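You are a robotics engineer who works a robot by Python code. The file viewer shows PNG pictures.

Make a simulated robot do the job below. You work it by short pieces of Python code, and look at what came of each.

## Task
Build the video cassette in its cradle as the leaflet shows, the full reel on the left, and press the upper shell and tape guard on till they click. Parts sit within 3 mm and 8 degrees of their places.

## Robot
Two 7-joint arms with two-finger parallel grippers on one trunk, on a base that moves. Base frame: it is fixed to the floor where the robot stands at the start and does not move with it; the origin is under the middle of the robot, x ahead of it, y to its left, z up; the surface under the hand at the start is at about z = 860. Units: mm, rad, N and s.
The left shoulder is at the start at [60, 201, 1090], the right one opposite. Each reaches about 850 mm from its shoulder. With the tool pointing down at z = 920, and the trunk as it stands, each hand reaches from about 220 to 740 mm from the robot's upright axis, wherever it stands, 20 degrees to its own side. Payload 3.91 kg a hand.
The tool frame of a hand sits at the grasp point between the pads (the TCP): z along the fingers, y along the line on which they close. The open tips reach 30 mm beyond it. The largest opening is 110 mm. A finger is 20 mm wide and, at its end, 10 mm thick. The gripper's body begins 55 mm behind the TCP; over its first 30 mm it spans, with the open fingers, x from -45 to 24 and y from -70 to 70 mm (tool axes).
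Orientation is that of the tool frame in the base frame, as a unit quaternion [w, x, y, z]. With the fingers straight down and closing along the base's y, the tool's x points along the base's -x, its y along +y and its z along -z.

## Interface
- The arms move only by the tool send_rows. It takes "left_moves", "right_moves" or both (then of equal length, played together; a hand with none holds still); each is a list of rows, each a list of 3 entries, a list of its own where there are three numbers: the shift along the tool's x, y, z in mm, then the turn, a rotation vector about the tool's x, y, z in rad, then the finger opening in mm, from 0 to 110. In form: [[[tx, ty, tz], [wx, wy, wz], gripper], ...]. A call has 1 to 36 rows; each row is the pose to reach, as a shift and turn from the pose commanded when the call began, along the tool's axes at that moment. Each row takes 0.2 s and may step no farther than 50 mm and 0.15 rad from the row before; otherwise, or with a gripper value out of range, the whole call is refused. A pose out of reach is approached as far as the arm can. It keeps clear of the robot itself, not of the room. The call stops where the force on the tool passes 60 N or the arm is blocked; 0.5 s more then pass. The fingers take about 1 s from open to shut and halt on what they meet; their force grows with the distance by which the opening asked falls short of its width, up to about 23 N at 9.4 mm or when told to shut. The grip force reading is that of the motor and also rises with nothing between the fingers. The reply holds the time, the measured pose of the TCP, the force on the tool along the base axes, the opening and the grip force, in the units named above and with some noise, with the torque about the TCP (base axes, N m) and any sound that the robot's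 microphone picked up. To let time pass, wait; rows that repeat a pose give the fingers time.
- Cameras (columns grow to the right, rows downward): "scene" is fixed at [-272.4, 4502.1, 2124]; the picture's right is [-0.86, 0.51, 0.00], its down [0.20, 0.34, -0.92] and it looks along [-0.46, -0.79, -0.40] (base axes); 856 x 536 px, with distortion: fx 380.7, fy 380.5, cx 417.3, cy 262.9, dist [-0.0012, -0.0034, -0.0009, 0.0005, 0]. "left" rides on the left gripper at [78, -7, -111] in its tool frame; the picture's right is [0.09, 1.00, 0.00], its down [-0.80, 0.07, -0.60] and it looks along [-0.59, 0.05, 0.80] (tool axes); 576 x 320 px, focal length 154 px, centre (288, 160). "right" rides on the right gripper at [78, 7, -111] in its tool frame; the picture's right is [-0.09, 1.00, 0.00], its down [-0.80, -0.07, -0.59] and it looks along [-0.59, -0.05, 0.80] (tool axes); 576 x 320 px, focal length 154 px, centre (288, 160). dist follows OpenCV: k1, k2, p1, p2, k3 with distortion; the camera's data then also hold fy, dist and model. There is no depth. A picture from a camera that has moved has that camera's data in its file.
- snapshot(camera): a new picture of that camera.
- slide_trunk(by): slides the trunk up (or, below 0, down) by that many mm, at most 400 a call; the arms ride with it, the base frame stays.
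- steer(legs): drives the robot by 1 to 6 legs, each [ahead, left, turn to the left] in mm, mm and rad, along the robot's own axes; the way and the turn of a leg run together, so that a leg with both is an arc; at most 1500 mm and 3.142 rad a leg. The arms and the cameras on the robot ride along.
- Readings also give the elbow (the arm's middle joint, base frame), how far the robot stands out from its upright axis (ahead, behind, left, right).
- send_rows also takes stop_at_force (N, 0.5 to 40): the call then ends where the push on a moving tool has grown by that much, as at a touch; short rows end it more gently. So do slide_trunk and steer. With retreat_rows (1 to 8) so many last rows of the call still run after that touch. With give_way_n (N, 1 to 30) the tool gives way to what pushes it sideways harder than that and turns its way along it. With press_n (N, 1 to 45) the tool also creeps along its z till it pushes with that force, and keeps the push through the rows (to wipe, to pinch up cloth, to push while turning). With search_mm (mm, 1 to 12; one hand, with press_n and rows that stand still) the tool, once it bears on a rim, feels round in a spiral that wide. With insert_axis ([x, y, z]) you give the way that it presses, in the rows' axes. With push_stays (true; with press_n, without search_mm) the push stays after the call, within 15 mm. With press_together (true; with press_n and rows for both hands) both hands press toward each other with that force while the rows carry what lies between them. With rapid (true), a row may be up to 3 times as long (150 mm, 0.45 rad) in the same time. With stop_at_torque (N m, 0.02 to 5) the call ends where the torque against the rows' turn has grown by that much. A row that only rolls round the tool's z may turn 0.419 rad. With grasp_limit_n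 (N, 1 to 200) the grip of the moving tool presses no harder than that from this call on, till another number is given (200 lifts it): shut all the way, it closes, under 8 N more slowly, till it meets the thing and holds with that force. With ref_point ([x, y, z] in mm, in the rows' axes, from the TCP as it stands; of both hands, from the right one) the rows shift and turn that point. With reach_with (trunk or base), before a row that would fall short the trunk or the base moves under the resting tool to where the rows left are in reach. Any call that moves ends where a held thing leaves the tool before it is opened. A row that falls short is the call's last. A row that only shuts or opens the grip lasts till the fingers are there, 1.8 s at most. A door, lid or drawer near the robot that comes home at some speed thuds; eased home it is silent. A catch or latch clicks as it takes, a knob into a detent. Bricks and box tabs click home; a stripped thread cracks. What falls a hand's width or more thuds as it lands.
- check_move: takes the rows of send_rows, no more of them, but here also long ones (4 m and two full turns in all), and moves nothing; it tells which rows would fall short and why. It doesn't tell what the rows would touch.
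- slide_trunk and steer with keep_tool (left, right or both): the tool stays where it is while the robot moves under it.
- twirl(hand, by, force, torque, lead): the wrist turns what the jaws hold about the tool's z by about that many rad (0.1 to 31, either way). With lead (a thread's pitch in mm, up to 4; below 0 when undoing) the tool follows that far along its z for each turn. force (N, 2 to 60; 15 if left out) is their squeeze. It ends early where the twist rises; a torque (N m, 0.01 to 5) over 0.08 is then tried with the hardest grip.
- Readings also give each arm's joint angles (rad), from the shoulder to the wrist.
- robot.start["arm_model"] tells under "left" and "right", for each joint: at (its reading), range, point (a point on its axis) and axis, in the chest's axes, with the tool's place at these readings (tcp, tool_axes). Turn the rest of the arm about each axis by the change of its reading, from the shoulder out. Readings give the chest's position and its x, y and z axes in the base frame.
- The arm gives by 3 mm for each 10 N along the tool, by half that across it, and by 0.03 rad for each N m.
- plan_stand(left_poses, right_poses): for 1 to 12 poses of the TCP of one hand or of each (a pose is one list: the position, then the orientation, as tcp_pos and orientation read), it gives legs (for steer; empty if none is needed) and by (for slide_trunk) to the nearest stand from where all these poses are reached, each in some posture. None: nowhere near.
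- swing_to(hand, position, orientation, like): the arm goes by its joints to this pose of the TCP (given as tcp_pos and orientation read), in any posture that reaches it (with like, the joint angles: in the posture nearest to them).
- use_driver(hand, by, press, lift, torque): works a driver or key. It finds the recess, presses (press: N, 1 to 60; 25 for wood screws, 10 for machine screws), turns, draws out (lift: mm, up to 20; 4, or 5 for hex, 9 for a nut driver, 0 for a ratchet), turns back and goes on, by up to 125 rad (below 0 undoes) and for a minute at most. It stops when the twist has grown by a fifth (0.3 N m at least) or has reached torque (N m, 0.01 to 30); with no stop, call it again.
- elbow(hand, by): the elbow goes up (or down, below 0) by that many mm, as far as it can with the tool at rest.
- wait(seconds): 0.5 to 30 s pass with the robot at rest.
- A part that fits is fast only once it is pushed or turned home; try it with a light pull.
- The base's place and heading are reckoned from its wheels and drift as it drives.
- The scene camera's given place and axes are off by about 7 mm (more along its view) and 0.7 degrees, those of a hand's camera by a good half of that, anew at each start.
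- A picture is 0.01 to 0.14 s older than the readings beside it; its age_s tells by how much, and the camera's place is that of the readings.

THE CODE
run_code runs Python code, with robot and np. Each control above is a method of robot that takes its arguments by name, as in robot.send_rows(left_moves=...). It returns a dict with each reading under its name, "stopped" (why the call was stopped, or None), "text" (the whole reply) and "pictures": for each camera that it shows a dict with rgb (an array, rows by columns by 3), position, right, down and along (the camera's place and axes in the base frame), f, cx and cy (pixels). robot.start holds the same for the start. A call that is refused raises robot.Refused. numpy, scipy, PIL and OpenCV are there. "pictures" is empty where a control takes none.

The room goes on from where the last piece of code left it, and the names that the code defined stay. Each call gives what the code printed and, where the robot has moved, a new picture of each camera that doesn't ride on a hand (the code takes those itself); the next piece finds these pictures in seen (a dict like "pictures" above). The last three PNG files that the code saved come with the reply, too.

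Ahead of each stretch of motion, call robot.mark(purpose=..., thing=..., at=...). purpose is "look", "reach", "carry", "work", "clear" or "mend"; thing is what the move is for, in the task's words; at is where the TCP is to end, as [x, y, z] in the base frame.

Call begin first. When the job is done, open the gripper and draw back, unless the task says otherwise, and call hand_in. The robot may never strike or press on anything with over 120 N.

Request:
begin()

```text
The code runs in /workdir/runs/start0.
t: 0.0
left_tcp_pos: [367.8, 84.9, 1155.2]
left_orientation: [-0.001, 0.0, 1.0, 0.0]
left_contact_force: [-1.0, 0.5, 0.7]
left_wrist_torque: [0.02, 0.02, 0.02]
left_gripper_width: 110.5
left_gripper_force: 0.2
left_joint angles: [-0.602, 0.23, -0.023, 1.717, -0.29, 1.4, 0.66]
left_elbow: [122.4, 273.3, 1415.5]
right_tcp_pos: [346.9, -279.9, 1178.4]
right_orientation: [0.0, 0.0, 1.0, 0.0]
right_contact_force: [0.7, -0.4, -0.8]
right_wrist_torque: [0.01, -0.01, -0.01]
right_gripper_width: 110.0
right_gripper_force: 0.1
right_joint angles: [0.215, -0.072, 0.288, 1.752, -0.33, 1.491, 0.105]
right_elbow: [36.1, -313.9, 1406.4]
trunk travel left (down, up): [-534.0, 56.0]
robot x, y, heading: [2.6, 2.2, -0.004]
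stands out: [420.0, 287.0, 344.0, 376.0]
chest position: [1.4, -0.9, 1089.7]
chest axes: [[1.0, 0.0, -0.0011], [0.0, 1.0, 0.0004], [0.0011, -0.0004, 1.0]]
at 0 s; pictures: scene
```

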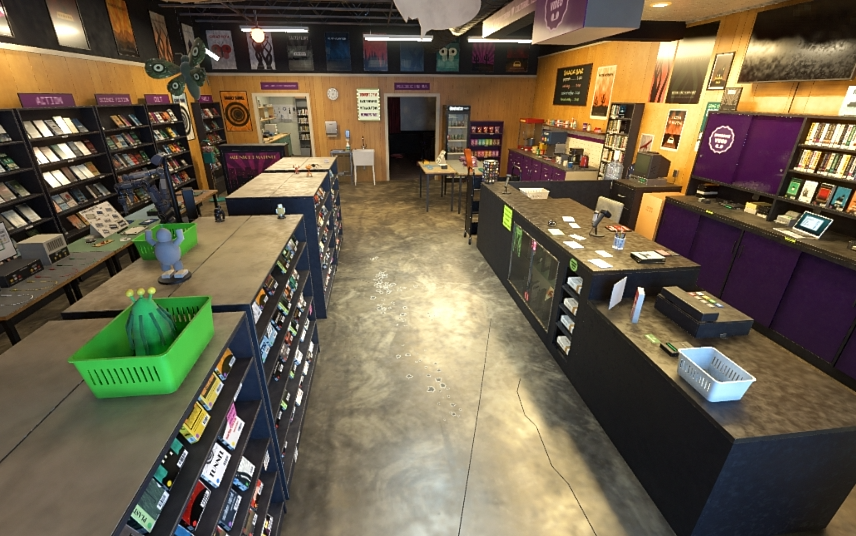

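```python
from PIL import Image
import cv2
def save(p,name,scale=2,crop=None):
    im=p['rgb'] if isinstance(p,dict) else p
    if crop: im=im[crop[1]:crop[3],crop[0]:crop[2]]
    im=cv2.resize(im,None,fx=scale,fy=scale,interpolation=cv2.INTER_CUBIC)
    Image.fromarray(im).save(name)
L=robot.snapshot(camera='left'); R=robot.snapshot(camera='right')
print(L['text'])
pl=L['pictures']['left']; pr=R['pictures']['right']
print({k:v for k,v in pl.items() if k!='rgb'})
save(pl,'l.png',2.5); save(pr,'r.png',2.5)
save(robot.start['pictures']['scene'],'s.png',5,(0,130,240,330))
print(robot.start.keys()); print(robot.start['arm_model'])
```

```text
taken
{'position': array([ 289.9,   78.9, 1268.3]), 'right': array([-8.91e-02,  9.96e-01,  7.00e-04]), 'down': array([0.8026, 0.0714, 0.5923]), 'along': array([ 0.5899,  0.0533, -0.8057]), 'f': 154.5, 'cx': 288.0, 'cy': 160.0, 'age_s': 0.044}
dict_keys(['stopped', 'text', 't', 'left_tcp_pos', 'left_orientation', 'left_contact_force', 'left_wrist_torque', 'left_gripper_width', 'left_gripper_force', 'left_joint angles', 'left_elbow', 'right_tcp_pos', 'right_orientation', 'right_contact_force', 'right_wrist_torque', 'right_gripper_width', 'right_gripper_force', 'right_joint angles', 'right_elbow', 'trunk travel left (down, up)', 'robot x, y, heading', 'stands out', 'chest position', 'chest axes', 'pictures', 'arm_model'])
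{'left': {'at': [-0.60284, 0.23003, -0.02269, 1.71671, -0.29007, 1.3994, 0.65939], 'range': [[-2.25147, 2.25147], [-1.46608, 2.05949], [-2.56563, 2.56563], [0.03491, 2.6529], [-2.86234, 2.86234], [-2.00713, 2.00713], [-3.00197, 3.00197]], 'point': [[59.0, 146.6, -151.0], [58.8, 201.8, 0.2], [77.7, 223.4, 97.5], [121.9, 273.8, 324.4], [199.7, 213.5, 307.5], [365.0, 85.4, 271.5], [365.0, 85.3, 201.5]], 'axis': [[-0.001, 0.3433, 0.9393], [0.5672, 0.7737, -0.2821], [-0.1868, -0.2128, -0.9591], [0.5489, 0.7871, -0.2815], [-0.779, 0.6038, 0.1694], [0.6127, 0.7903, 0.0004], [-0.0012, 0.0005, 1.0]], 'slides': [False, False, False, False, False, False, False], 'tcp': [365.2, 85.3, 66.5], 'tool_axes': [[-1.0, 0.0, -0.0012], [0.0, 1.0, -0.0005], [0.0012, -0.0005, -1.0]]}, 'right': {'at': [0.21433, -0.07226, 0.28815, 1.75214, -0.32917, 1.48964, 0.10507], 'range': [[-2.25147, 2.25147], [-1.46608, 2.05949], [-2.56563, 2.56563], [0.03491, 2.6529], [-2.86234, 2.86234], [-2.00713, 2.00713], [-3.00197, 3.00197]], 'point': [[59.0, -145.9, -150.8], [58.8, -201.0, 0.4], [51.5, -234.2, 95.9], [34.6, -311.6, 318.8], [133.6, -301.2, 310.9], [343.9, -279.0, 293.9], [344.0, -279.0, 223.9]], 'axis': [[0.001, 0.3425, -0.9395], [0.2124, 0.918, 0.3349], [-0.0715, -0.3272, 0.9423], [-0.0733, 0.9438, 0.3222], [0.9913, 0.1043, -0.08], [-0.1046, 0.9945, 0.0], [0.001, 0.0001, -1.0]], 'slides': [False, False, False, False, False, False, False], 'tcp': [344.1, -279.0, 88.9], 'tool_axes': [[-1.0, 0.0002, -0.001], [0.0002, 1.0, 0.0001], [0.001, 0.0001, -1.0]]}}
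at 0 s; pictures: l.png, r.png, s.png
```

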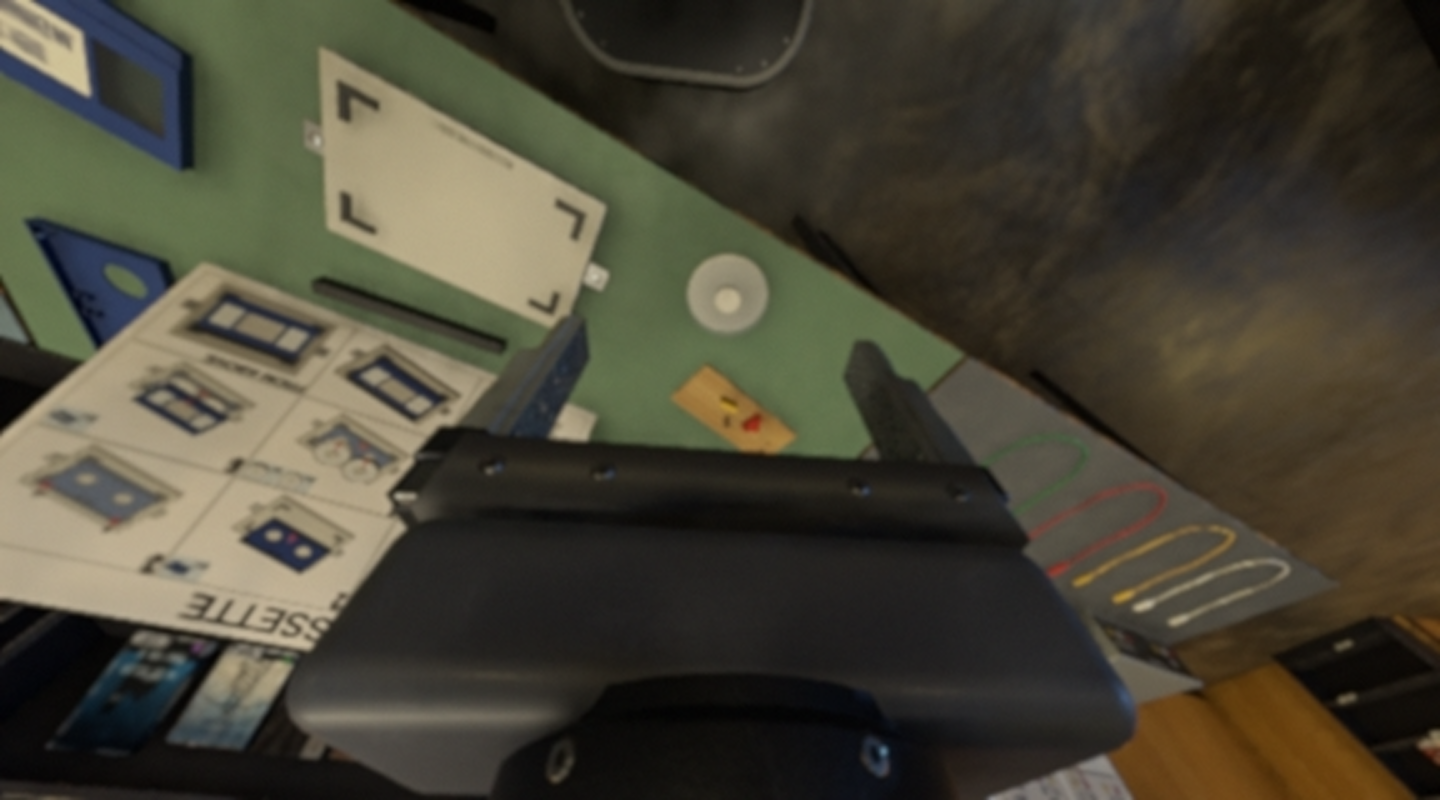

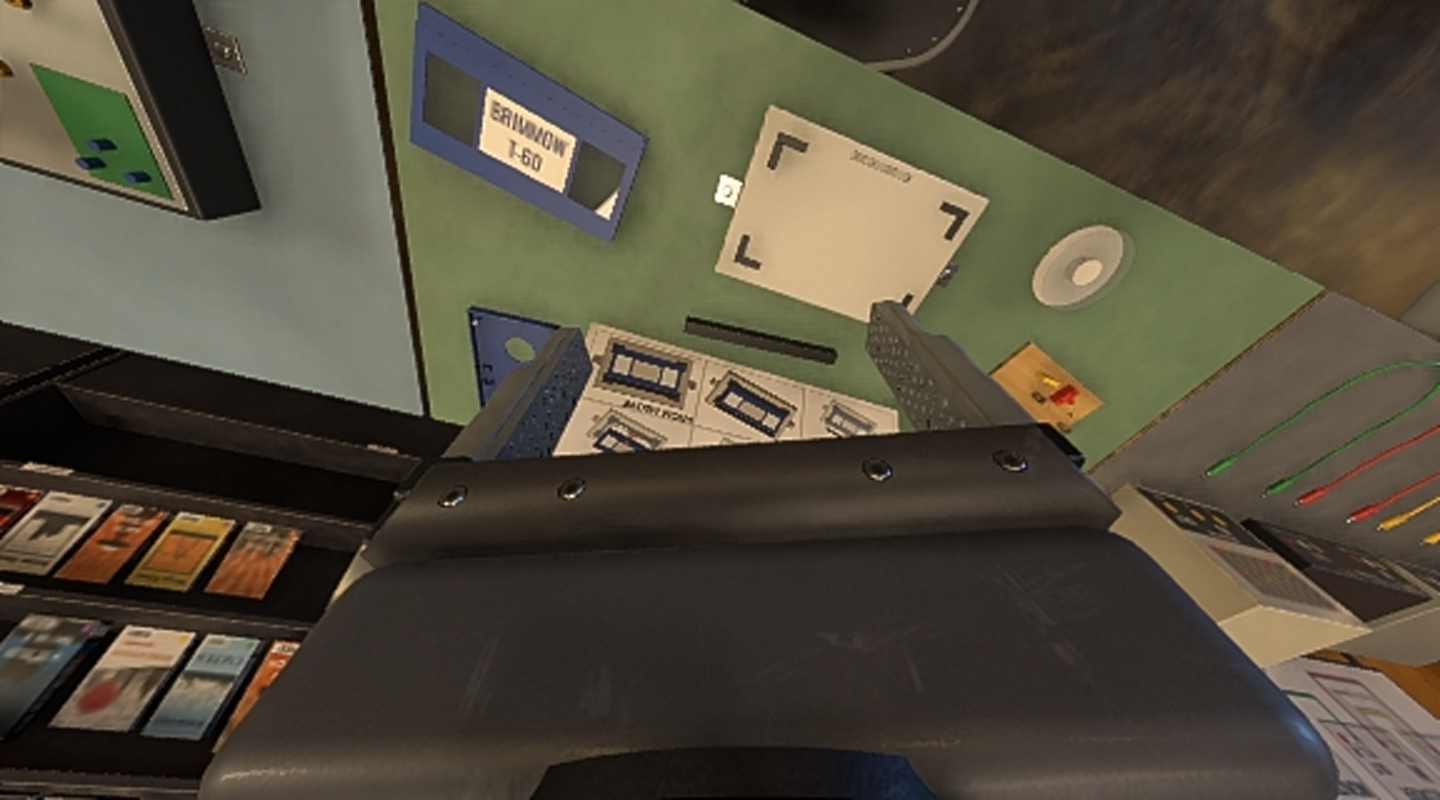

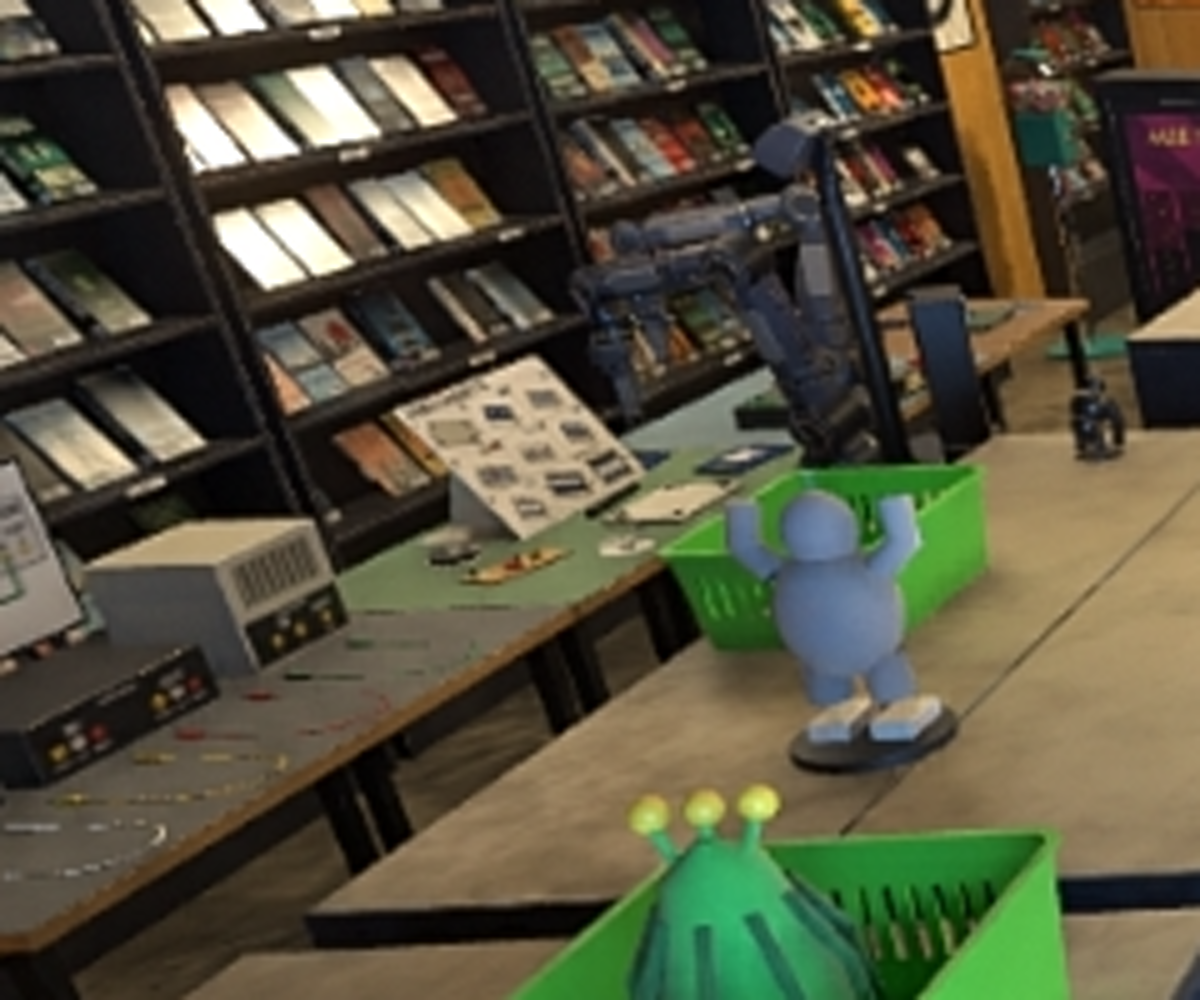

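```python
from scipy.spatial.transform import Rotation as Rot
def ray(p,u,v):
    d=np.array(p['along'])+np.array(p['right'])*(u-p['cx'])/p['f']+np.array(p['down'])*(v-p['cy'])/p['f']
    return np.array(p['position'],float),d/np.linalg.norm(d)
def hit(p,u,v,z):
    o,d=ray(p,u,v); return o+d*(z-o[2])/d[2]
def proj(p,P):
    d=np.asarray(P,float)-np.array(p['position'])
    z=d@np.array(p['along'])
    return np.stack([p['cx']+p['f']*(d@np.array(p['right']))/z,p['cy']+p['f']*(d@np.array(p['down']))/z],-1)
def planeview(p,O,eu,ev,W,H,s):
    # picture of plane: pixel(i,j)=O+eu*j/s+ev*i/s
    jj,ii=np.meshgrid(np.arange(int(W*s)),np.arange(int(H*s)))
    P=np.array(O,float)+jj[...,None]/s*np.array(eu)+ii[...,None]/s*np.array(ev)
    uv=proj(p,P).astype(np.float32)
    z=(P-np.array(p['position']))@np.array(p['along'])
    uv[z<=1]=-100
    return cv2.remap(p['rgb'],uv[...,0]-0.5,uv[...,1]-0.5,cv2.INTER_CUBIC)
def top(p,x0,x1,y0,y1,z,s=2,grid=50):
    im=planeview(p,[x1,y1,z],[0,-1,0],[-1,0,0],y1-y0,x1-x0,s).copy()
    if grid:
        for x in np.arange(np.ceil(x0/grid)*grid,x1,grid):
            i=int((x1-x)*s); cv2.line(im,(0,i),(12,i),(255,255,0),1); cv2.putText(im,str(int(x)),(14,i+4),0,0.4,(255,255,0),1)
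            for y in np.arange(np.ceil(y0/grid)*grid,y1,grid):
                j=int((y1-y)*s); cv2.drawMarker(im,(j,i),(255,255,0),cv2.MARKER_CROSS,5,1)
        for y in np.arange(np.ceil(y0/grid)*grid,y1,grid):
            j=int((y1-y)*s); cv2.putText(im,str(int(y)),(j-12,12),0,0.4,(255,255,0),1)
    return im
def sv(im,n): Image.fromarray(im).save(n)
sv(top(pl,150,900,-600,500,860,1.3),'l.png'); sv(top(pr,150,900,-600,500,860,1.3),'r.png')
save(np.ascontiguousarray(pl['rgb'][::-1,::-1]),'s.png',6,(360,40,576,230))
```

```text
at 0 s; pictures: l.png, r.png, s.png
```

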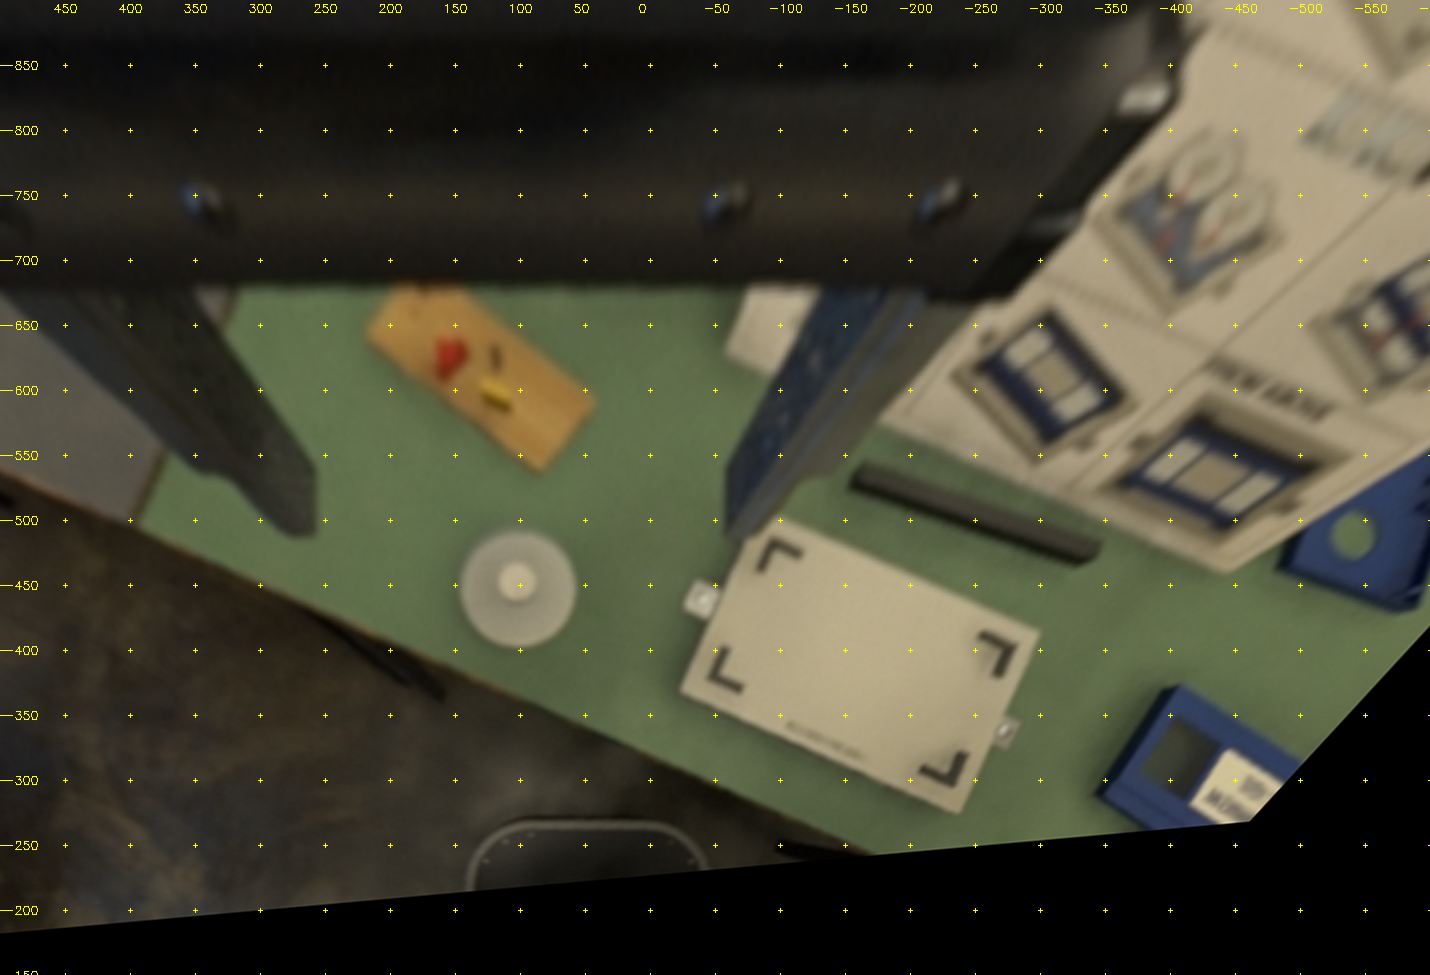

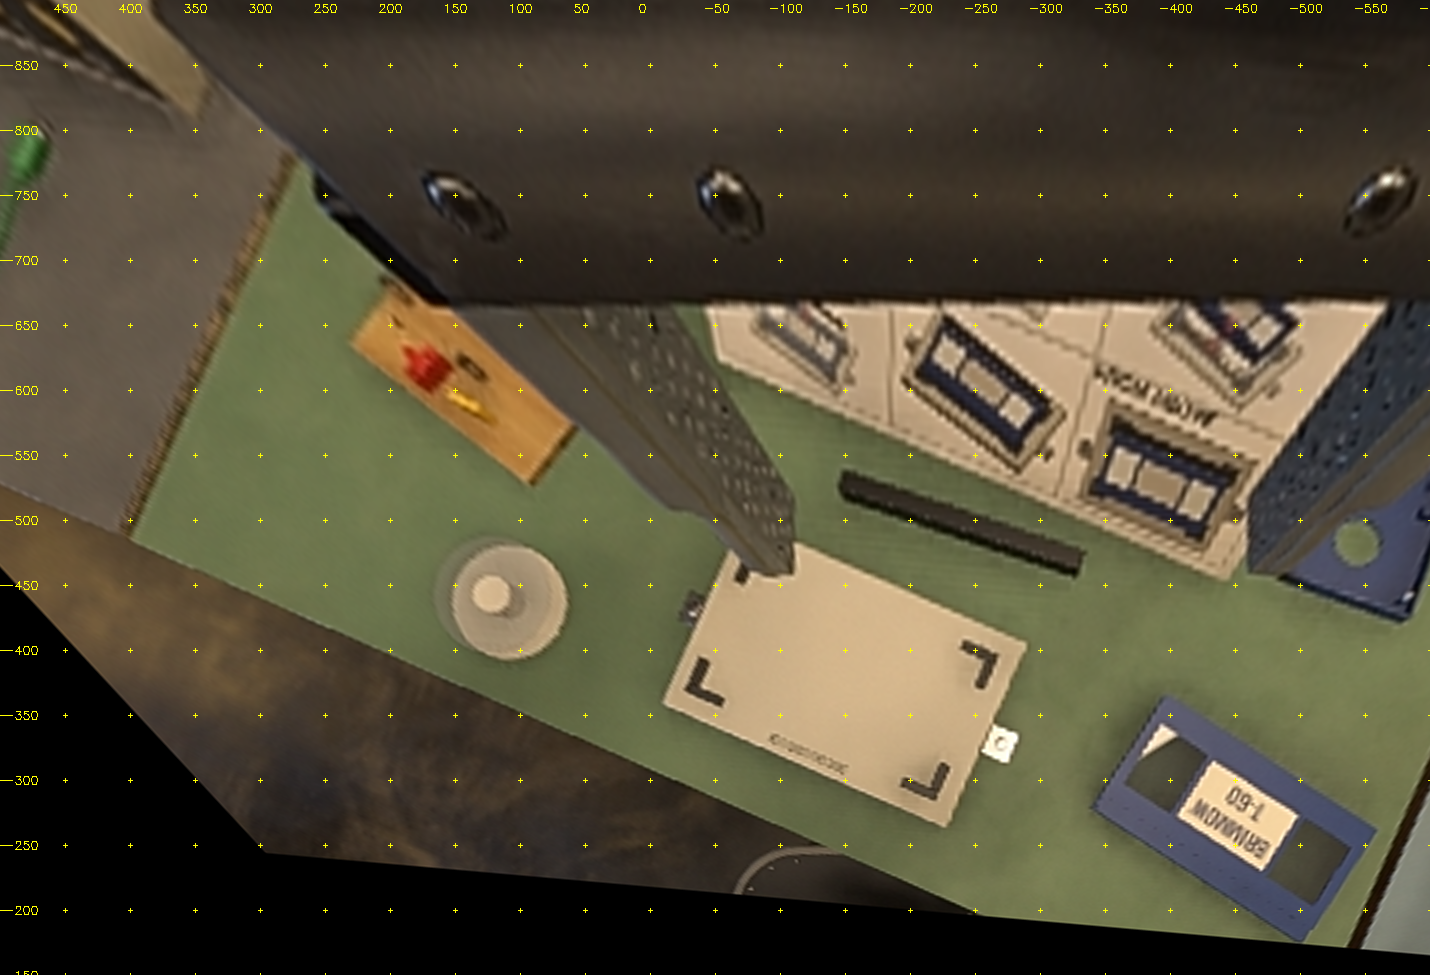

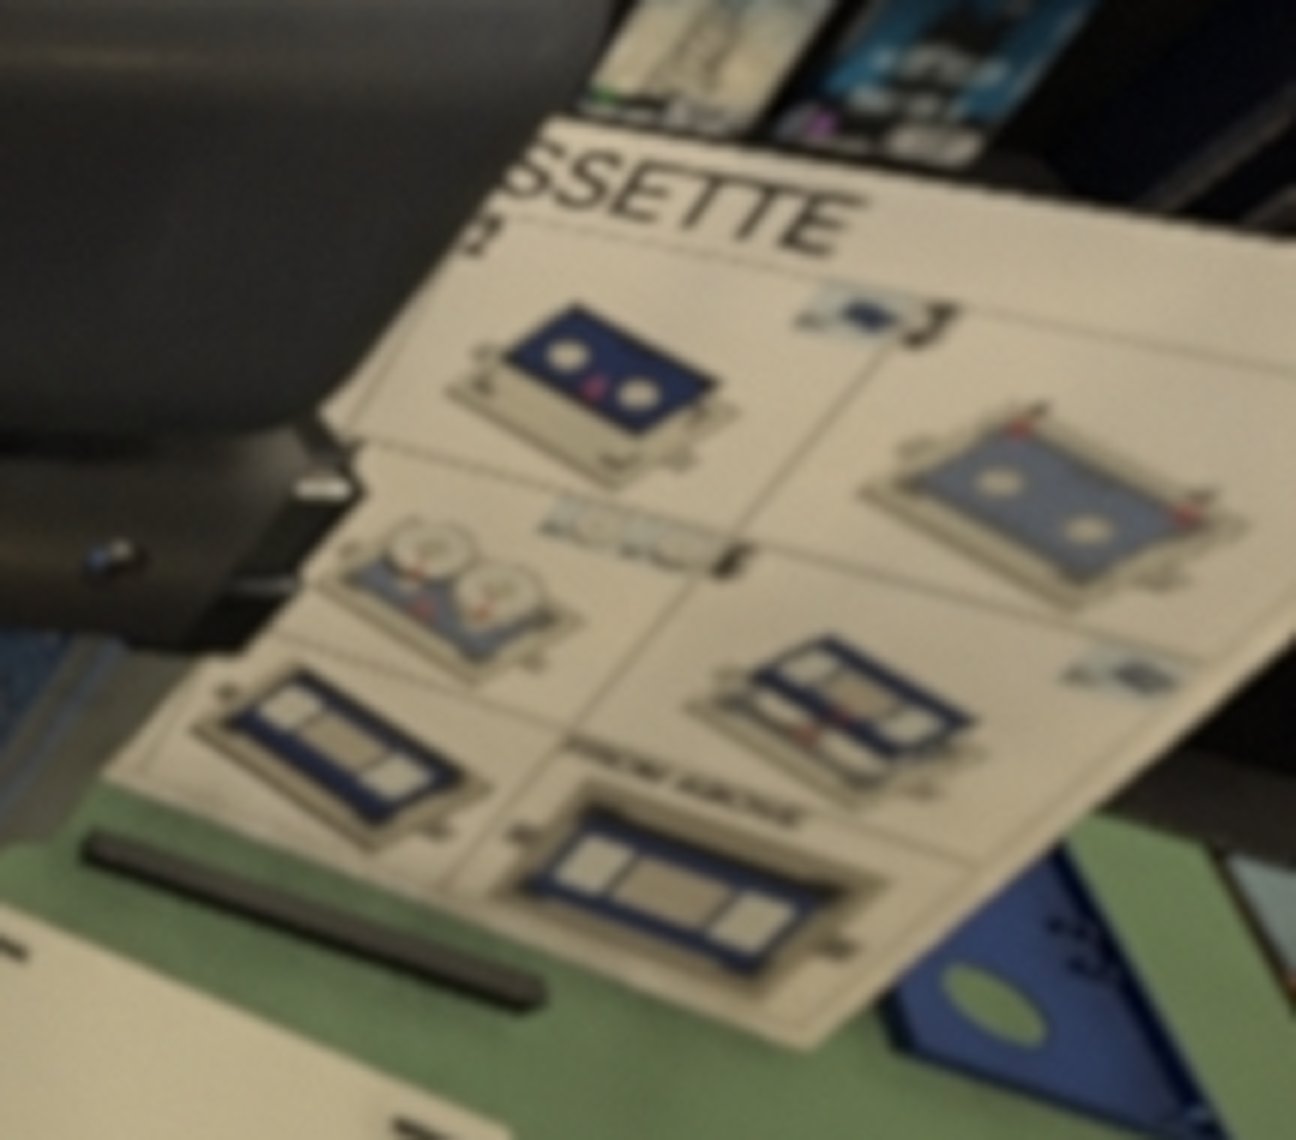

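```python
def tri(obs):
    A=np.zeros((3,3));b=np.zeros(3)
    for p,u,v in obs:
        o,d=ray(p,u,v);M=np.eye(3)-np.outer(d,d);A+=M;b+=M@o
    X=np.linalg.solve(A,b)
    return X.round(1),[ (proj(p,X)-[u,v]).round(1).tolist() for p,u,v in obs]
np.set_printoptions(suppress=True,precision=3)
k=2.5
for n,a,b in [('corner',(205,262),(592,323)),('F',(300,385),(693,420)),('E',(207,358),(625,403)),('cr1',(320,45),(771,106)),('cr2',(606,208),(989,200)),('cr3',(328,230),(715,270)),('hub',(728,300),(1087,272)),('board',(708,365),(1031,342)),('hole',(125,280),(521,349))]:
    print(n,tri([(pl,a[0]/k,a[1]/k),(pr,b[0]/k,b[1]/k)]))
ps=robot.start['pictures']['scene']
print({k:v for k,v in ps.items() if k!='rgb'})
for P in [(622,-55,860),(457,-443,860),(445,105,870)]:
    print((proj(ps,P)-[0,130])*5)
pl0,pr0=pl,pr
e_u=np.array([457-622,-443+55,0.]);e_u/=np.linalg.norm(e_u); e_f=np.array([-e_u[1],e_u[0],0])
print(e_u,e_f)
for a in (40,45,50,55):
    up=e_f*np.cos(np.radians(a))+np.array([0,0,1])*np.sin(np.radians(a))
    print(a,[(proj(ps,np.array(P)+up*h)-[0,130])*5 for P in [(622,-55,860),(457,-443,860)] for h in (300,)])
```

```text
corner (array([ 457.7, -444.4,  857.6]), [[-0.1, -0.9], [0.1, 0.7]])
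F (array([ 548.5, -328.2,  941.4]), [[-0.0, 0.1], [-0.0, -0.1]])
E (array([ 522.3, -402.8,  938.5]), [[0.1, -0.9], [0.0, 0.8]])
cr1 (array([ 269.2, -227.8,  871.2]), [[-1.1, -3.2], [-0.1, 2.6]])
cr2 (array([361.4, -19.2, 875.9]), [[-0.1, -2.9], [-0.6, 2.7]])
cr3 (array([ 406.6, -289.3,  869.4]), [[-0.5, -2.4], [0.1, 2.1]])
hub (array([437.5, 101.1, 883.9]), [[0.2, -1.8], [-0.3, 1.8]])
board (array([525.6,  86.2, 870.6]), [[0.1, -1.4], [-0.0, 1.4]])
hole (array([ 486.2, -545.5,  855.5]), [[-0.1, -1.0], [0.1, 0.8]])
{'position': array([-272.4, 4502.1, 2124. ]), 'right': array([-0.863,  0.506,  0.   ]), 'down': array([ 0.2  ,  0.342, -0.918]), 'along': array([-0.465, -0.792, -0.396]), 'f': 380.7, 'cx': 417.3, 'cy': 262.9, 'fy': 380.5, 'dist': array([-0.001, -0.003, -0.001,  0.001,  0.   ]), 'model': 'radial', 'age_s': 0.029}
[500.405 552.742]
[624.513 485.957]
[601.343 556.481]
[-0.391 -0.92   0.   ] [ 0.92  -0.391  0.   ]
40 [array([333.876, 461.829]), array([477.301, 402.088])]
45 [array([340.47, 451.63]), array([483.457, 392.793])]
50 [array([348.338, 442.196]), array([490.734, 384.202])]
55 [array([357.421, 433.609]), array([499.075, 376.391])]
at 0 s; pictures: none, as the robot has not moved
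```

```python
from scipy.spatial.transform import Slerp
def q2R(q): return Rot.from_quat([q[1],q[2],q[3],q[0]])
def R2q(R):
    q=R.as_quat(); return [q[3],q[0],q[1],q[2]]
DOWN=Rot.from_matrix(np.diag([-1.,1,-1]))
def ori(yaw,pitch=0,roll=0):
    # yaw about base z (deg); pitch>0 tips the fingers forward (away from the camera side)
    return Rot.from_euler('z',yaw,degrees=True)*Rot.from_euler('y',-pitch,degrees=True)*Rot.from_euler('x',roll,degrees=True)*DOWN
S={'last':robot.start,'grip':{'left':110.,'right':110.}}
def pose(h,r=None):
    r=r or S['last']; return np.array(r[h+'_tcp_pos'],float),q2R(r[h+'_orientation'])
def show(r,h):
    p,Rr=pose(h,r); e=(Rr*DOWN.inv()).as_euler('ZYX',degrees=True)
    print(h,'t',r['t'],'pos',p,'ypr',(e*[1,-1,1]).round(2),'F',r[h+'_contact_force'],'T',r[h+'_wrist_torque'],'w',r[h+'_gripper_width'],'gf',r[h+'_gripper_force'],'stopped',r['stopped'])
    known=('t:','left_','right_','trunk','robot x','stands','chest')
    ex=[l for l in r['text'].split('\n') if l.strip() and not l.startswith(known)]
    if ex: print('  >>',ex)
def plan(h,wps,v=40,w=0.12,n=None,blend=25):
    # wps: list of (pos,Rot or None,grip or None); smooth rows through them
    p0,R0=pose(h); P=[p0];Rs=[R0];G=[S['grip'][h]]
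    for p,Rr,g in wps:
        P.append(np.array(p,float) if p is not None else P[-1]);Rs.append(Rr if Rr is not None else Rs[-1]);G.append(g if g is not None else G[-1])
    P=np.array(P)
    c=[max(np.linalg.norm(P[i+1]-P[i])/v,(Rs[i].inv()*Rs[i+1]).magnitude()/w,abs(G[i+1]-G[i])/25,1e-3) for i in range(len(P)-1)]
    T=np.r_[0,np.cumsum(c)]; sl=Slerp(T,Rot.concatenate(Rs))
    def pos(t):
        for i in range(1,len(P)-1):
            l0=np.linalg.norm(P[i]-P[i-1]);l1=np.linalg.norm(P[i+1]-P[i])
            if min(l0,l1)<1e-6: continue
            f0=min(0.4,blend/l0);f1=min(0.4,blend/l1); ta=T[i]-f0*c[i-1];tb=T[i]+f1*c[i]
            if ta<t<tb:
                s=(t-ta)/(tb-ta);A=P[i]+(P[i-1]-P[i])*f0;B=P[i]+(P[i+1]-P[i])*f1
                return (1-s)**2*A+2*s*(1-s)*P[i]+s*s*B
        return np.array([np.interp(t,T,P[:,k]) for k in range(3)])
    N=n or max(2,int(np.ceil(T[-1]+2)))
    sp=np.array([min(1,(i+1)/3,(N-i)/3) for i in range(N)]);ts=np.clip(np.cumsum(sp)/sp.sum()*T[-1],0,T[-1])
    return [[R0.inv().apply(pos(t)-p0).tolist(),(R0.inv()*sl(t)).as_rotvec().tolist(),float(np.interp(t,T,G))] for t in ts]
def send(rows,quiet=False,**kw):
    r=robot.send_rows(**{h+'_moves':x for h,x in rows.items()},**kw); S['last']=r
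    for h,x in rows.items():
        S['grip'][h]=x[-1][2]
        if not quiet: show(r,h)
    return r
def go(h,wps,v=40,w=0.12,n=None,blend=25,**kw): return send({h:plan(h,wps,v,w,n,blend)},**kw)
def go2(wl,wr,v=40,w=0.12,**kw):
    n=max(len(plan('left',wl,v,w)),len(plan('right',wr,v,w)))
    return send({'left':plan('left',wl,v,w,n),'right':plan('right',wr,v,w,n)},**kw)
def chk(h,wps,**k):
    rows=plan(h,wps,**k); r=robot.check_move(**{h+'_moves':rows}); print(len(rows),r['text'])
CAM={}
for h,p in (('left',pl0),('right',pr0)):
    t,Rr=pose(h,robot.start)
    CAM[h]=dict(pos=Rr.inv().apply(p['position']-t),right=Rr.inv().apply(p['right']),down=Rr.inv().apply(p['down']),along=Rr.inv().apply(p['along']))
print(CAM)
def snap(h,n=8):
    ims=[];
    for i in range(n):
        p=robot.snapshot(camera=h)['pictures'][h]; ims.append(p)
    q=dict(ims[-1]); q['f32']=np.mean([i['rgb'].astype(np.float32) for i in ims],0); q['rgb']=q['f32'].round().astype(np.uint8)
    for k in ('position','right','down','along'): q[k]=np.mean([i[k] for i in ims],0)
    q['spread']=np.std([i['position'] for i in ims],0); q['noise']=float(np.std([i['rgb'].astype(np.float32) for i in ims],0).mean()); q['hand']=h; q['tcp']=pose(h)
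    return q
a=snap('left'); b=snap('right'); print(a['spread'],a['noise'],b['spread'],b['noise'])
pl0,pr0=a,b
up=e_f*np.cos(np.radians(62.5))+np.array([0,0,1])*np.sin(np.radians(62.5)); nl=np.cross(e_u,up); print(nl)
LB=np.array([540,-249,860.])
Rl=ori(-23,29)
cam=LB+up*225+nl*205
tcp=cam-Rl.apply(CAM['right']['pos']); print(cam,tcp,'tip clearance',(tcp+Rl.apply([-10,0,30])-LB)@nl,'body',(tcp+Rl.apply([-45,0,-55])-LB)@nl)
chk('right',[(tcp,Rl,20)])
```

```text
{'left': {'pos': array([  78.126,   -6.   , -112.944]), 'right': array([ 0.089,  0.996, -0.001]), 'down': array([-0.801,  0.071, -0.594]), 'along': array([-0.592,  0.053,  0.805])}, 'right': {'pos': array([  79.6,    7.9, -110.8]), 'right': array([-0.087,  0.996, -0.   ]), 'down': array([-0.802, -0.07 , -0.593]), 'along': array([-0.591, -0.052,  0.805])}}
[0. 0. 0.] 3.954918146133423 [0. 0. 0.] 3.391676425933838
[-0.816  0.347  0.462]
[ 468.273 -218.497 1154.236] [ 578.718 -273.961 1095.919] tip clearance 38.13070367002486 body 89.69320199263929
9 every row is in reach
at 0 s; pictures: scene
```

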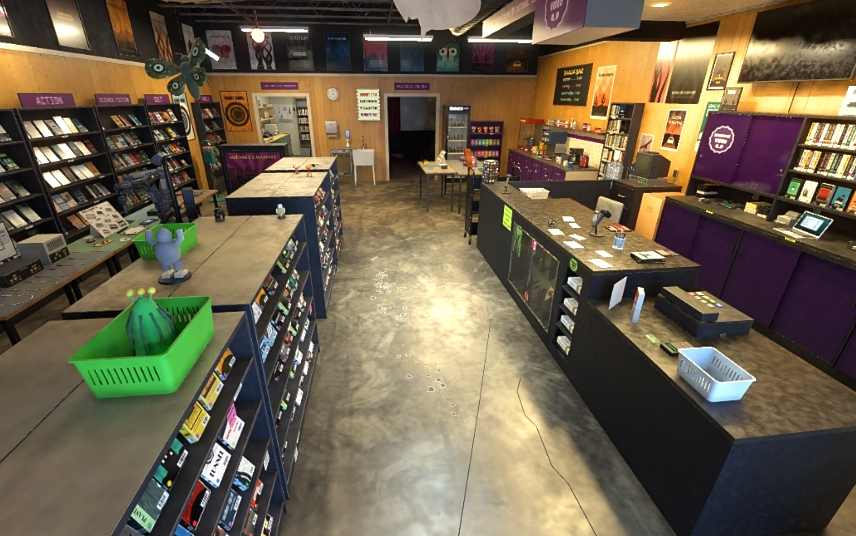

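```python
cam=LB+up*235+nl*210
tcp=cam-Rl.apply(CAM['right']['pos'])
robot.mark(purpose='look',thing='leaflet',at=tcp.tolist())
r=go('right',[(tcp,Rl,20)])
print(r['text']); print(r['pictures'].keys())
r1=snap('right',16); l1=snap('left')
save(np.ascontiguousarray(r1['rgb'][::-1,::-1]),'r.png',2.5)
sv(planeview(r1,LB-e_u*230+up*310,e_u,-up,460,330,3.5),'s.png')
```

```text
right t 2.3 pos [ 578.2 -273.  1106. ] ypr [-23.02  28.93   0.1 ] F [0.5, -0.4, 0.0] T [0.0, 0.01, 0.0] w 20.0 gf 0.0 stopped None
  >> ["right joints allow a turn about the tool's z of: [2.269, -4.014]"]
t: 2.3
left_tcp_pos: [368.0, 85.0, 1155.6]
left_orientation: [-0.001, 0.0, 1.0, 0.0]
left_contact_force: [-0.9, 0.6, 0.4]
left_wrist_torque: [0.01, -0.01, 0.01]
left_gripper_width: 110.5
left_gripper_force: 0.1
left_joint angles: [-0.604, 0.229, -0.023, 1.716, -0.29, 1.401, 0.66]
left_elbow: [122.4, 273.3, 1415.5]
right_tcp_pos: [578.2, -273.0, 1106.0]
right_orientation: [0.245, 0.193, 0.949, -0.049]
right_contact_force: [0.5, -0.4, 0.0]
right_wrist_torque: [0.0, 0.01, 0.0]
right_gripper_width: 20.0
right_gripper_force: 0.0
right_joint angles: [0.054, 0.421, 0.192, 1.529, -0.838, 0.904, 0.859]
right_elbow: [195.8, -317.0, 1378.9]
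right joints allow a turn about the tool's z of: [2.269, -4.014]
trunk travel left (down, up): [-534.0, 56.0]
robot x, y, heading: [2.6, 2.2, -0.004]
stands out: [607.0, 287.0, 344.0, 385.0]
chest position: [2.1, -0.6, 1090.0]
chest axes: [[1.0, 0.0, -0.0017], [0.0, 1.0, 0.0004], [0.0017, -0.0004, 1.0]]
dict_keys([])
at 2 s; pictures: scene, r.png, s.png
```

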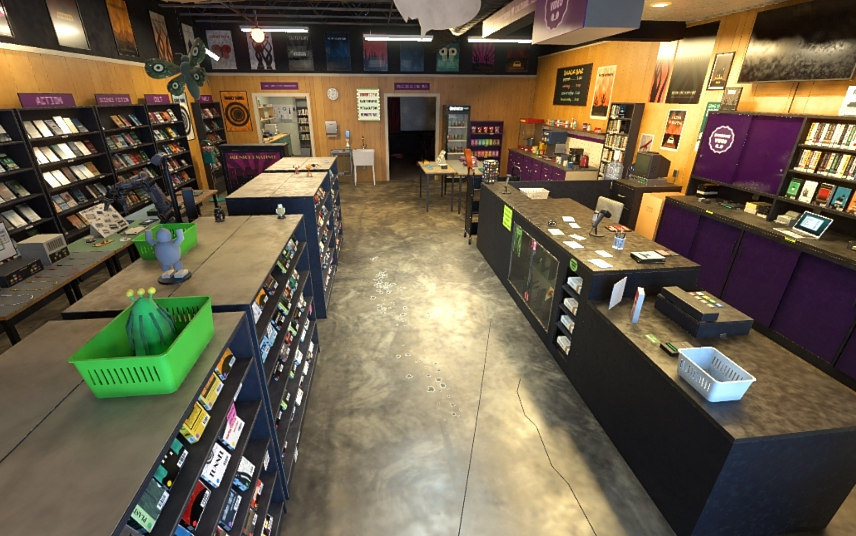

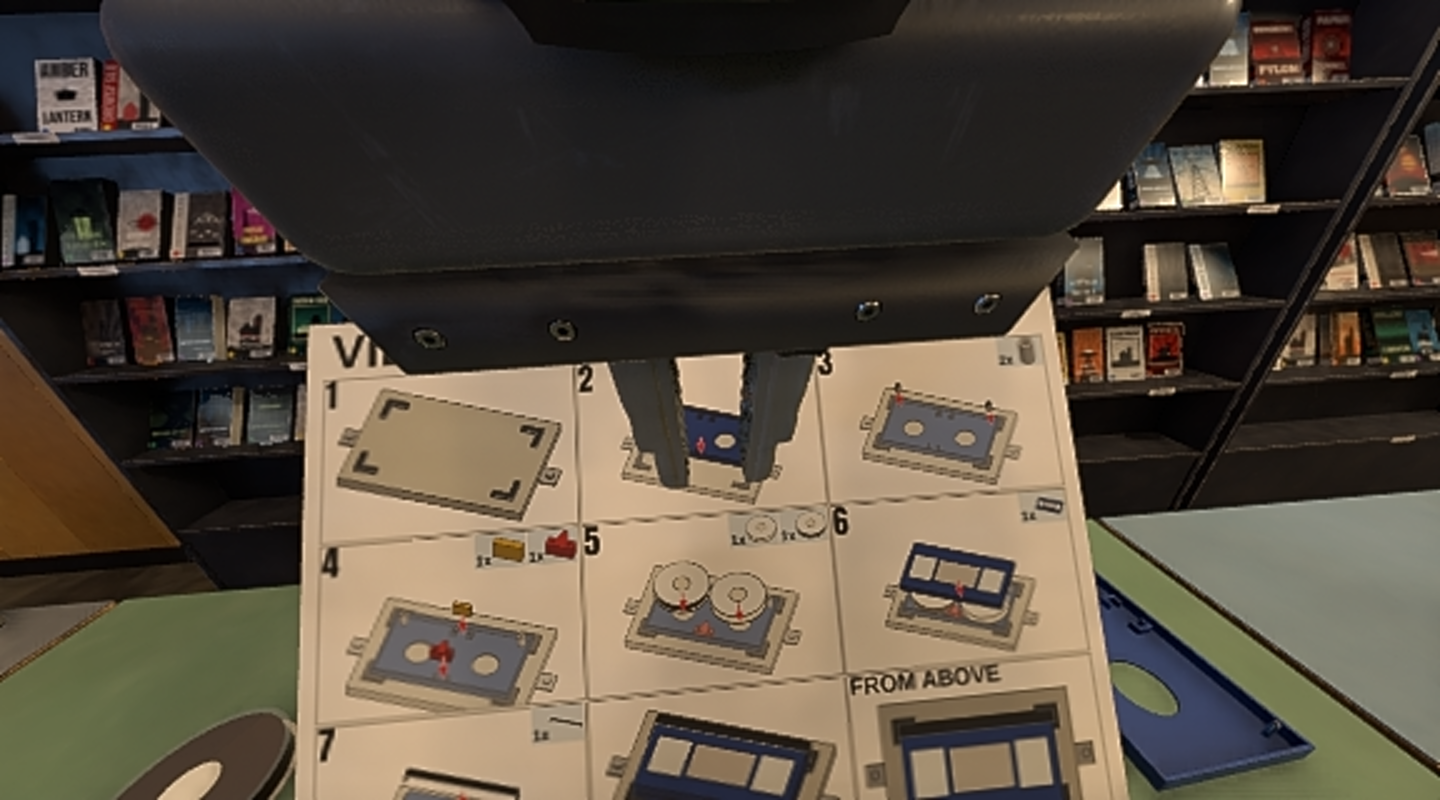

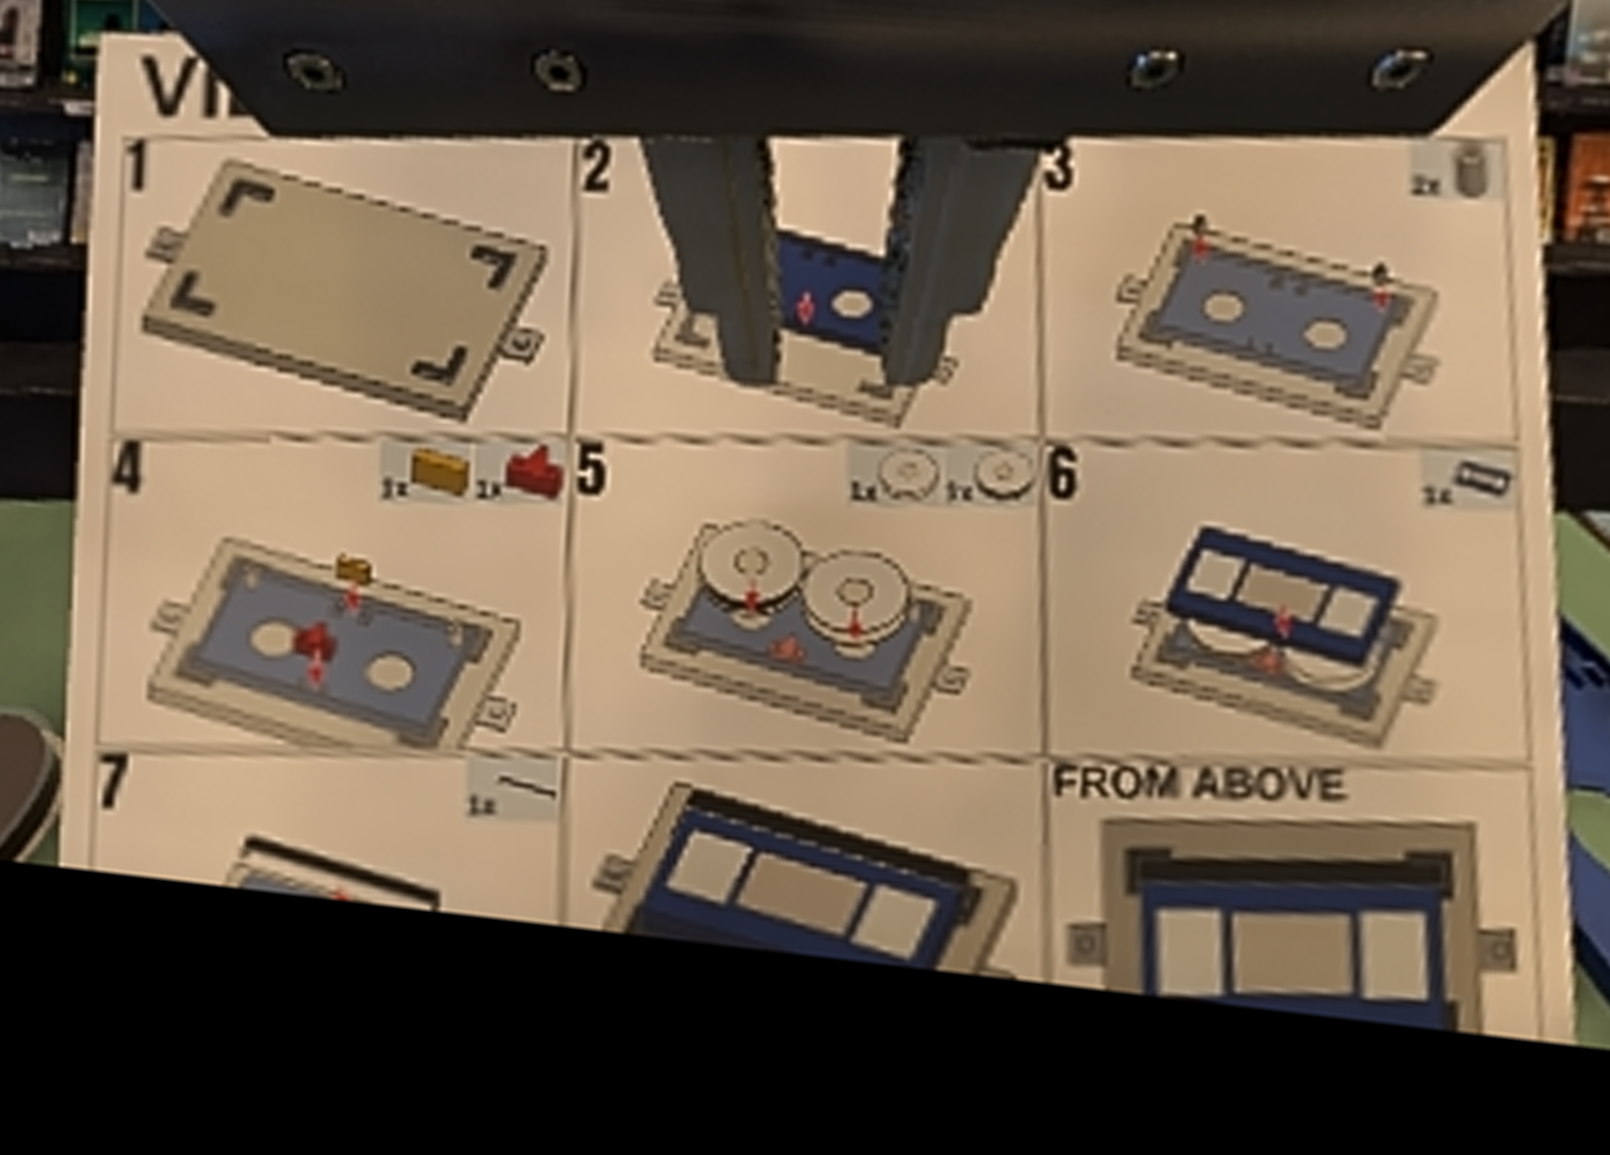

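```python
def leaf(a):
    up=e_f*np.cos(np.radians(a))+np.array([0,0,1])*np.sin(np.radians(a)); return up,np.cross(e_u,up)
up,nl=leaf(55)
sv(planeview(r1,LB-e_u*230+up*310,e_u,-up,460,330,3.2),'s.png')
def simcam(h,t,Rr):
    c=CAM[h]; return dict(position=np.array(t)+Rr.apply(c['pos']),right=Rr.apply(c['right']),down=Rr.apply(c['down']),along=Rr.apply(c['along']),f=154.5,cx=288,cy=160)
for pitch,hh,dd in [(10,150,25),(15,160,25),(20,160,25)]:
    Rl=ori(-23,pitch); tip=LB-e_u*75+up*hh+nl*dd; t=tip-Rl.apply([-10,0,30]); c=simcam('right',t,Rl)
    print(pitch,t,'body',(t+Rl.apply([-45,0,-55])-LB)@nl,[proj(c,LB+e_u*u+up*h).round(0).tolist() for u,h in [(-135,10),(-135,90),(-135,150),(-85,90),(130,10),(130,90)]])
    chk('right',[(t,Rl,20)])
save(np.ascontiguousarray(l1['rgb'][::-1,::-1]),'l.png',2.5)
```

```text
10 [ 615.819 -199.754 1025.02 ] body 60.35534260967312 [[327.0, 50.0], [333.0, 105.0], [338.0, 150.0], [294.0, 108.0], [142.0, 69.0], [137.0, 122.0]]
5 every row is in reach
15 [ 618.919 -201.074 1031.793] body 67.61621345320742 [[328.0, 33.0], [333.0, 93.0], [337.0, 141.0], [293.0, 97.0], [133.0, 55.0], [133.0, 111.0]]
5 every row is in reach
20 [ 616.863 -200.201 1030.174] body 74.55274917998972 [[330.0, 22.0], [334.0, 89.0], [337.0, 139.0], [293.0, 93.0], [122.0, 46.0], [128.0, 108.0]]
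5 every row is in reach
at 2 s; pictures: scene, s.png, l.png
```

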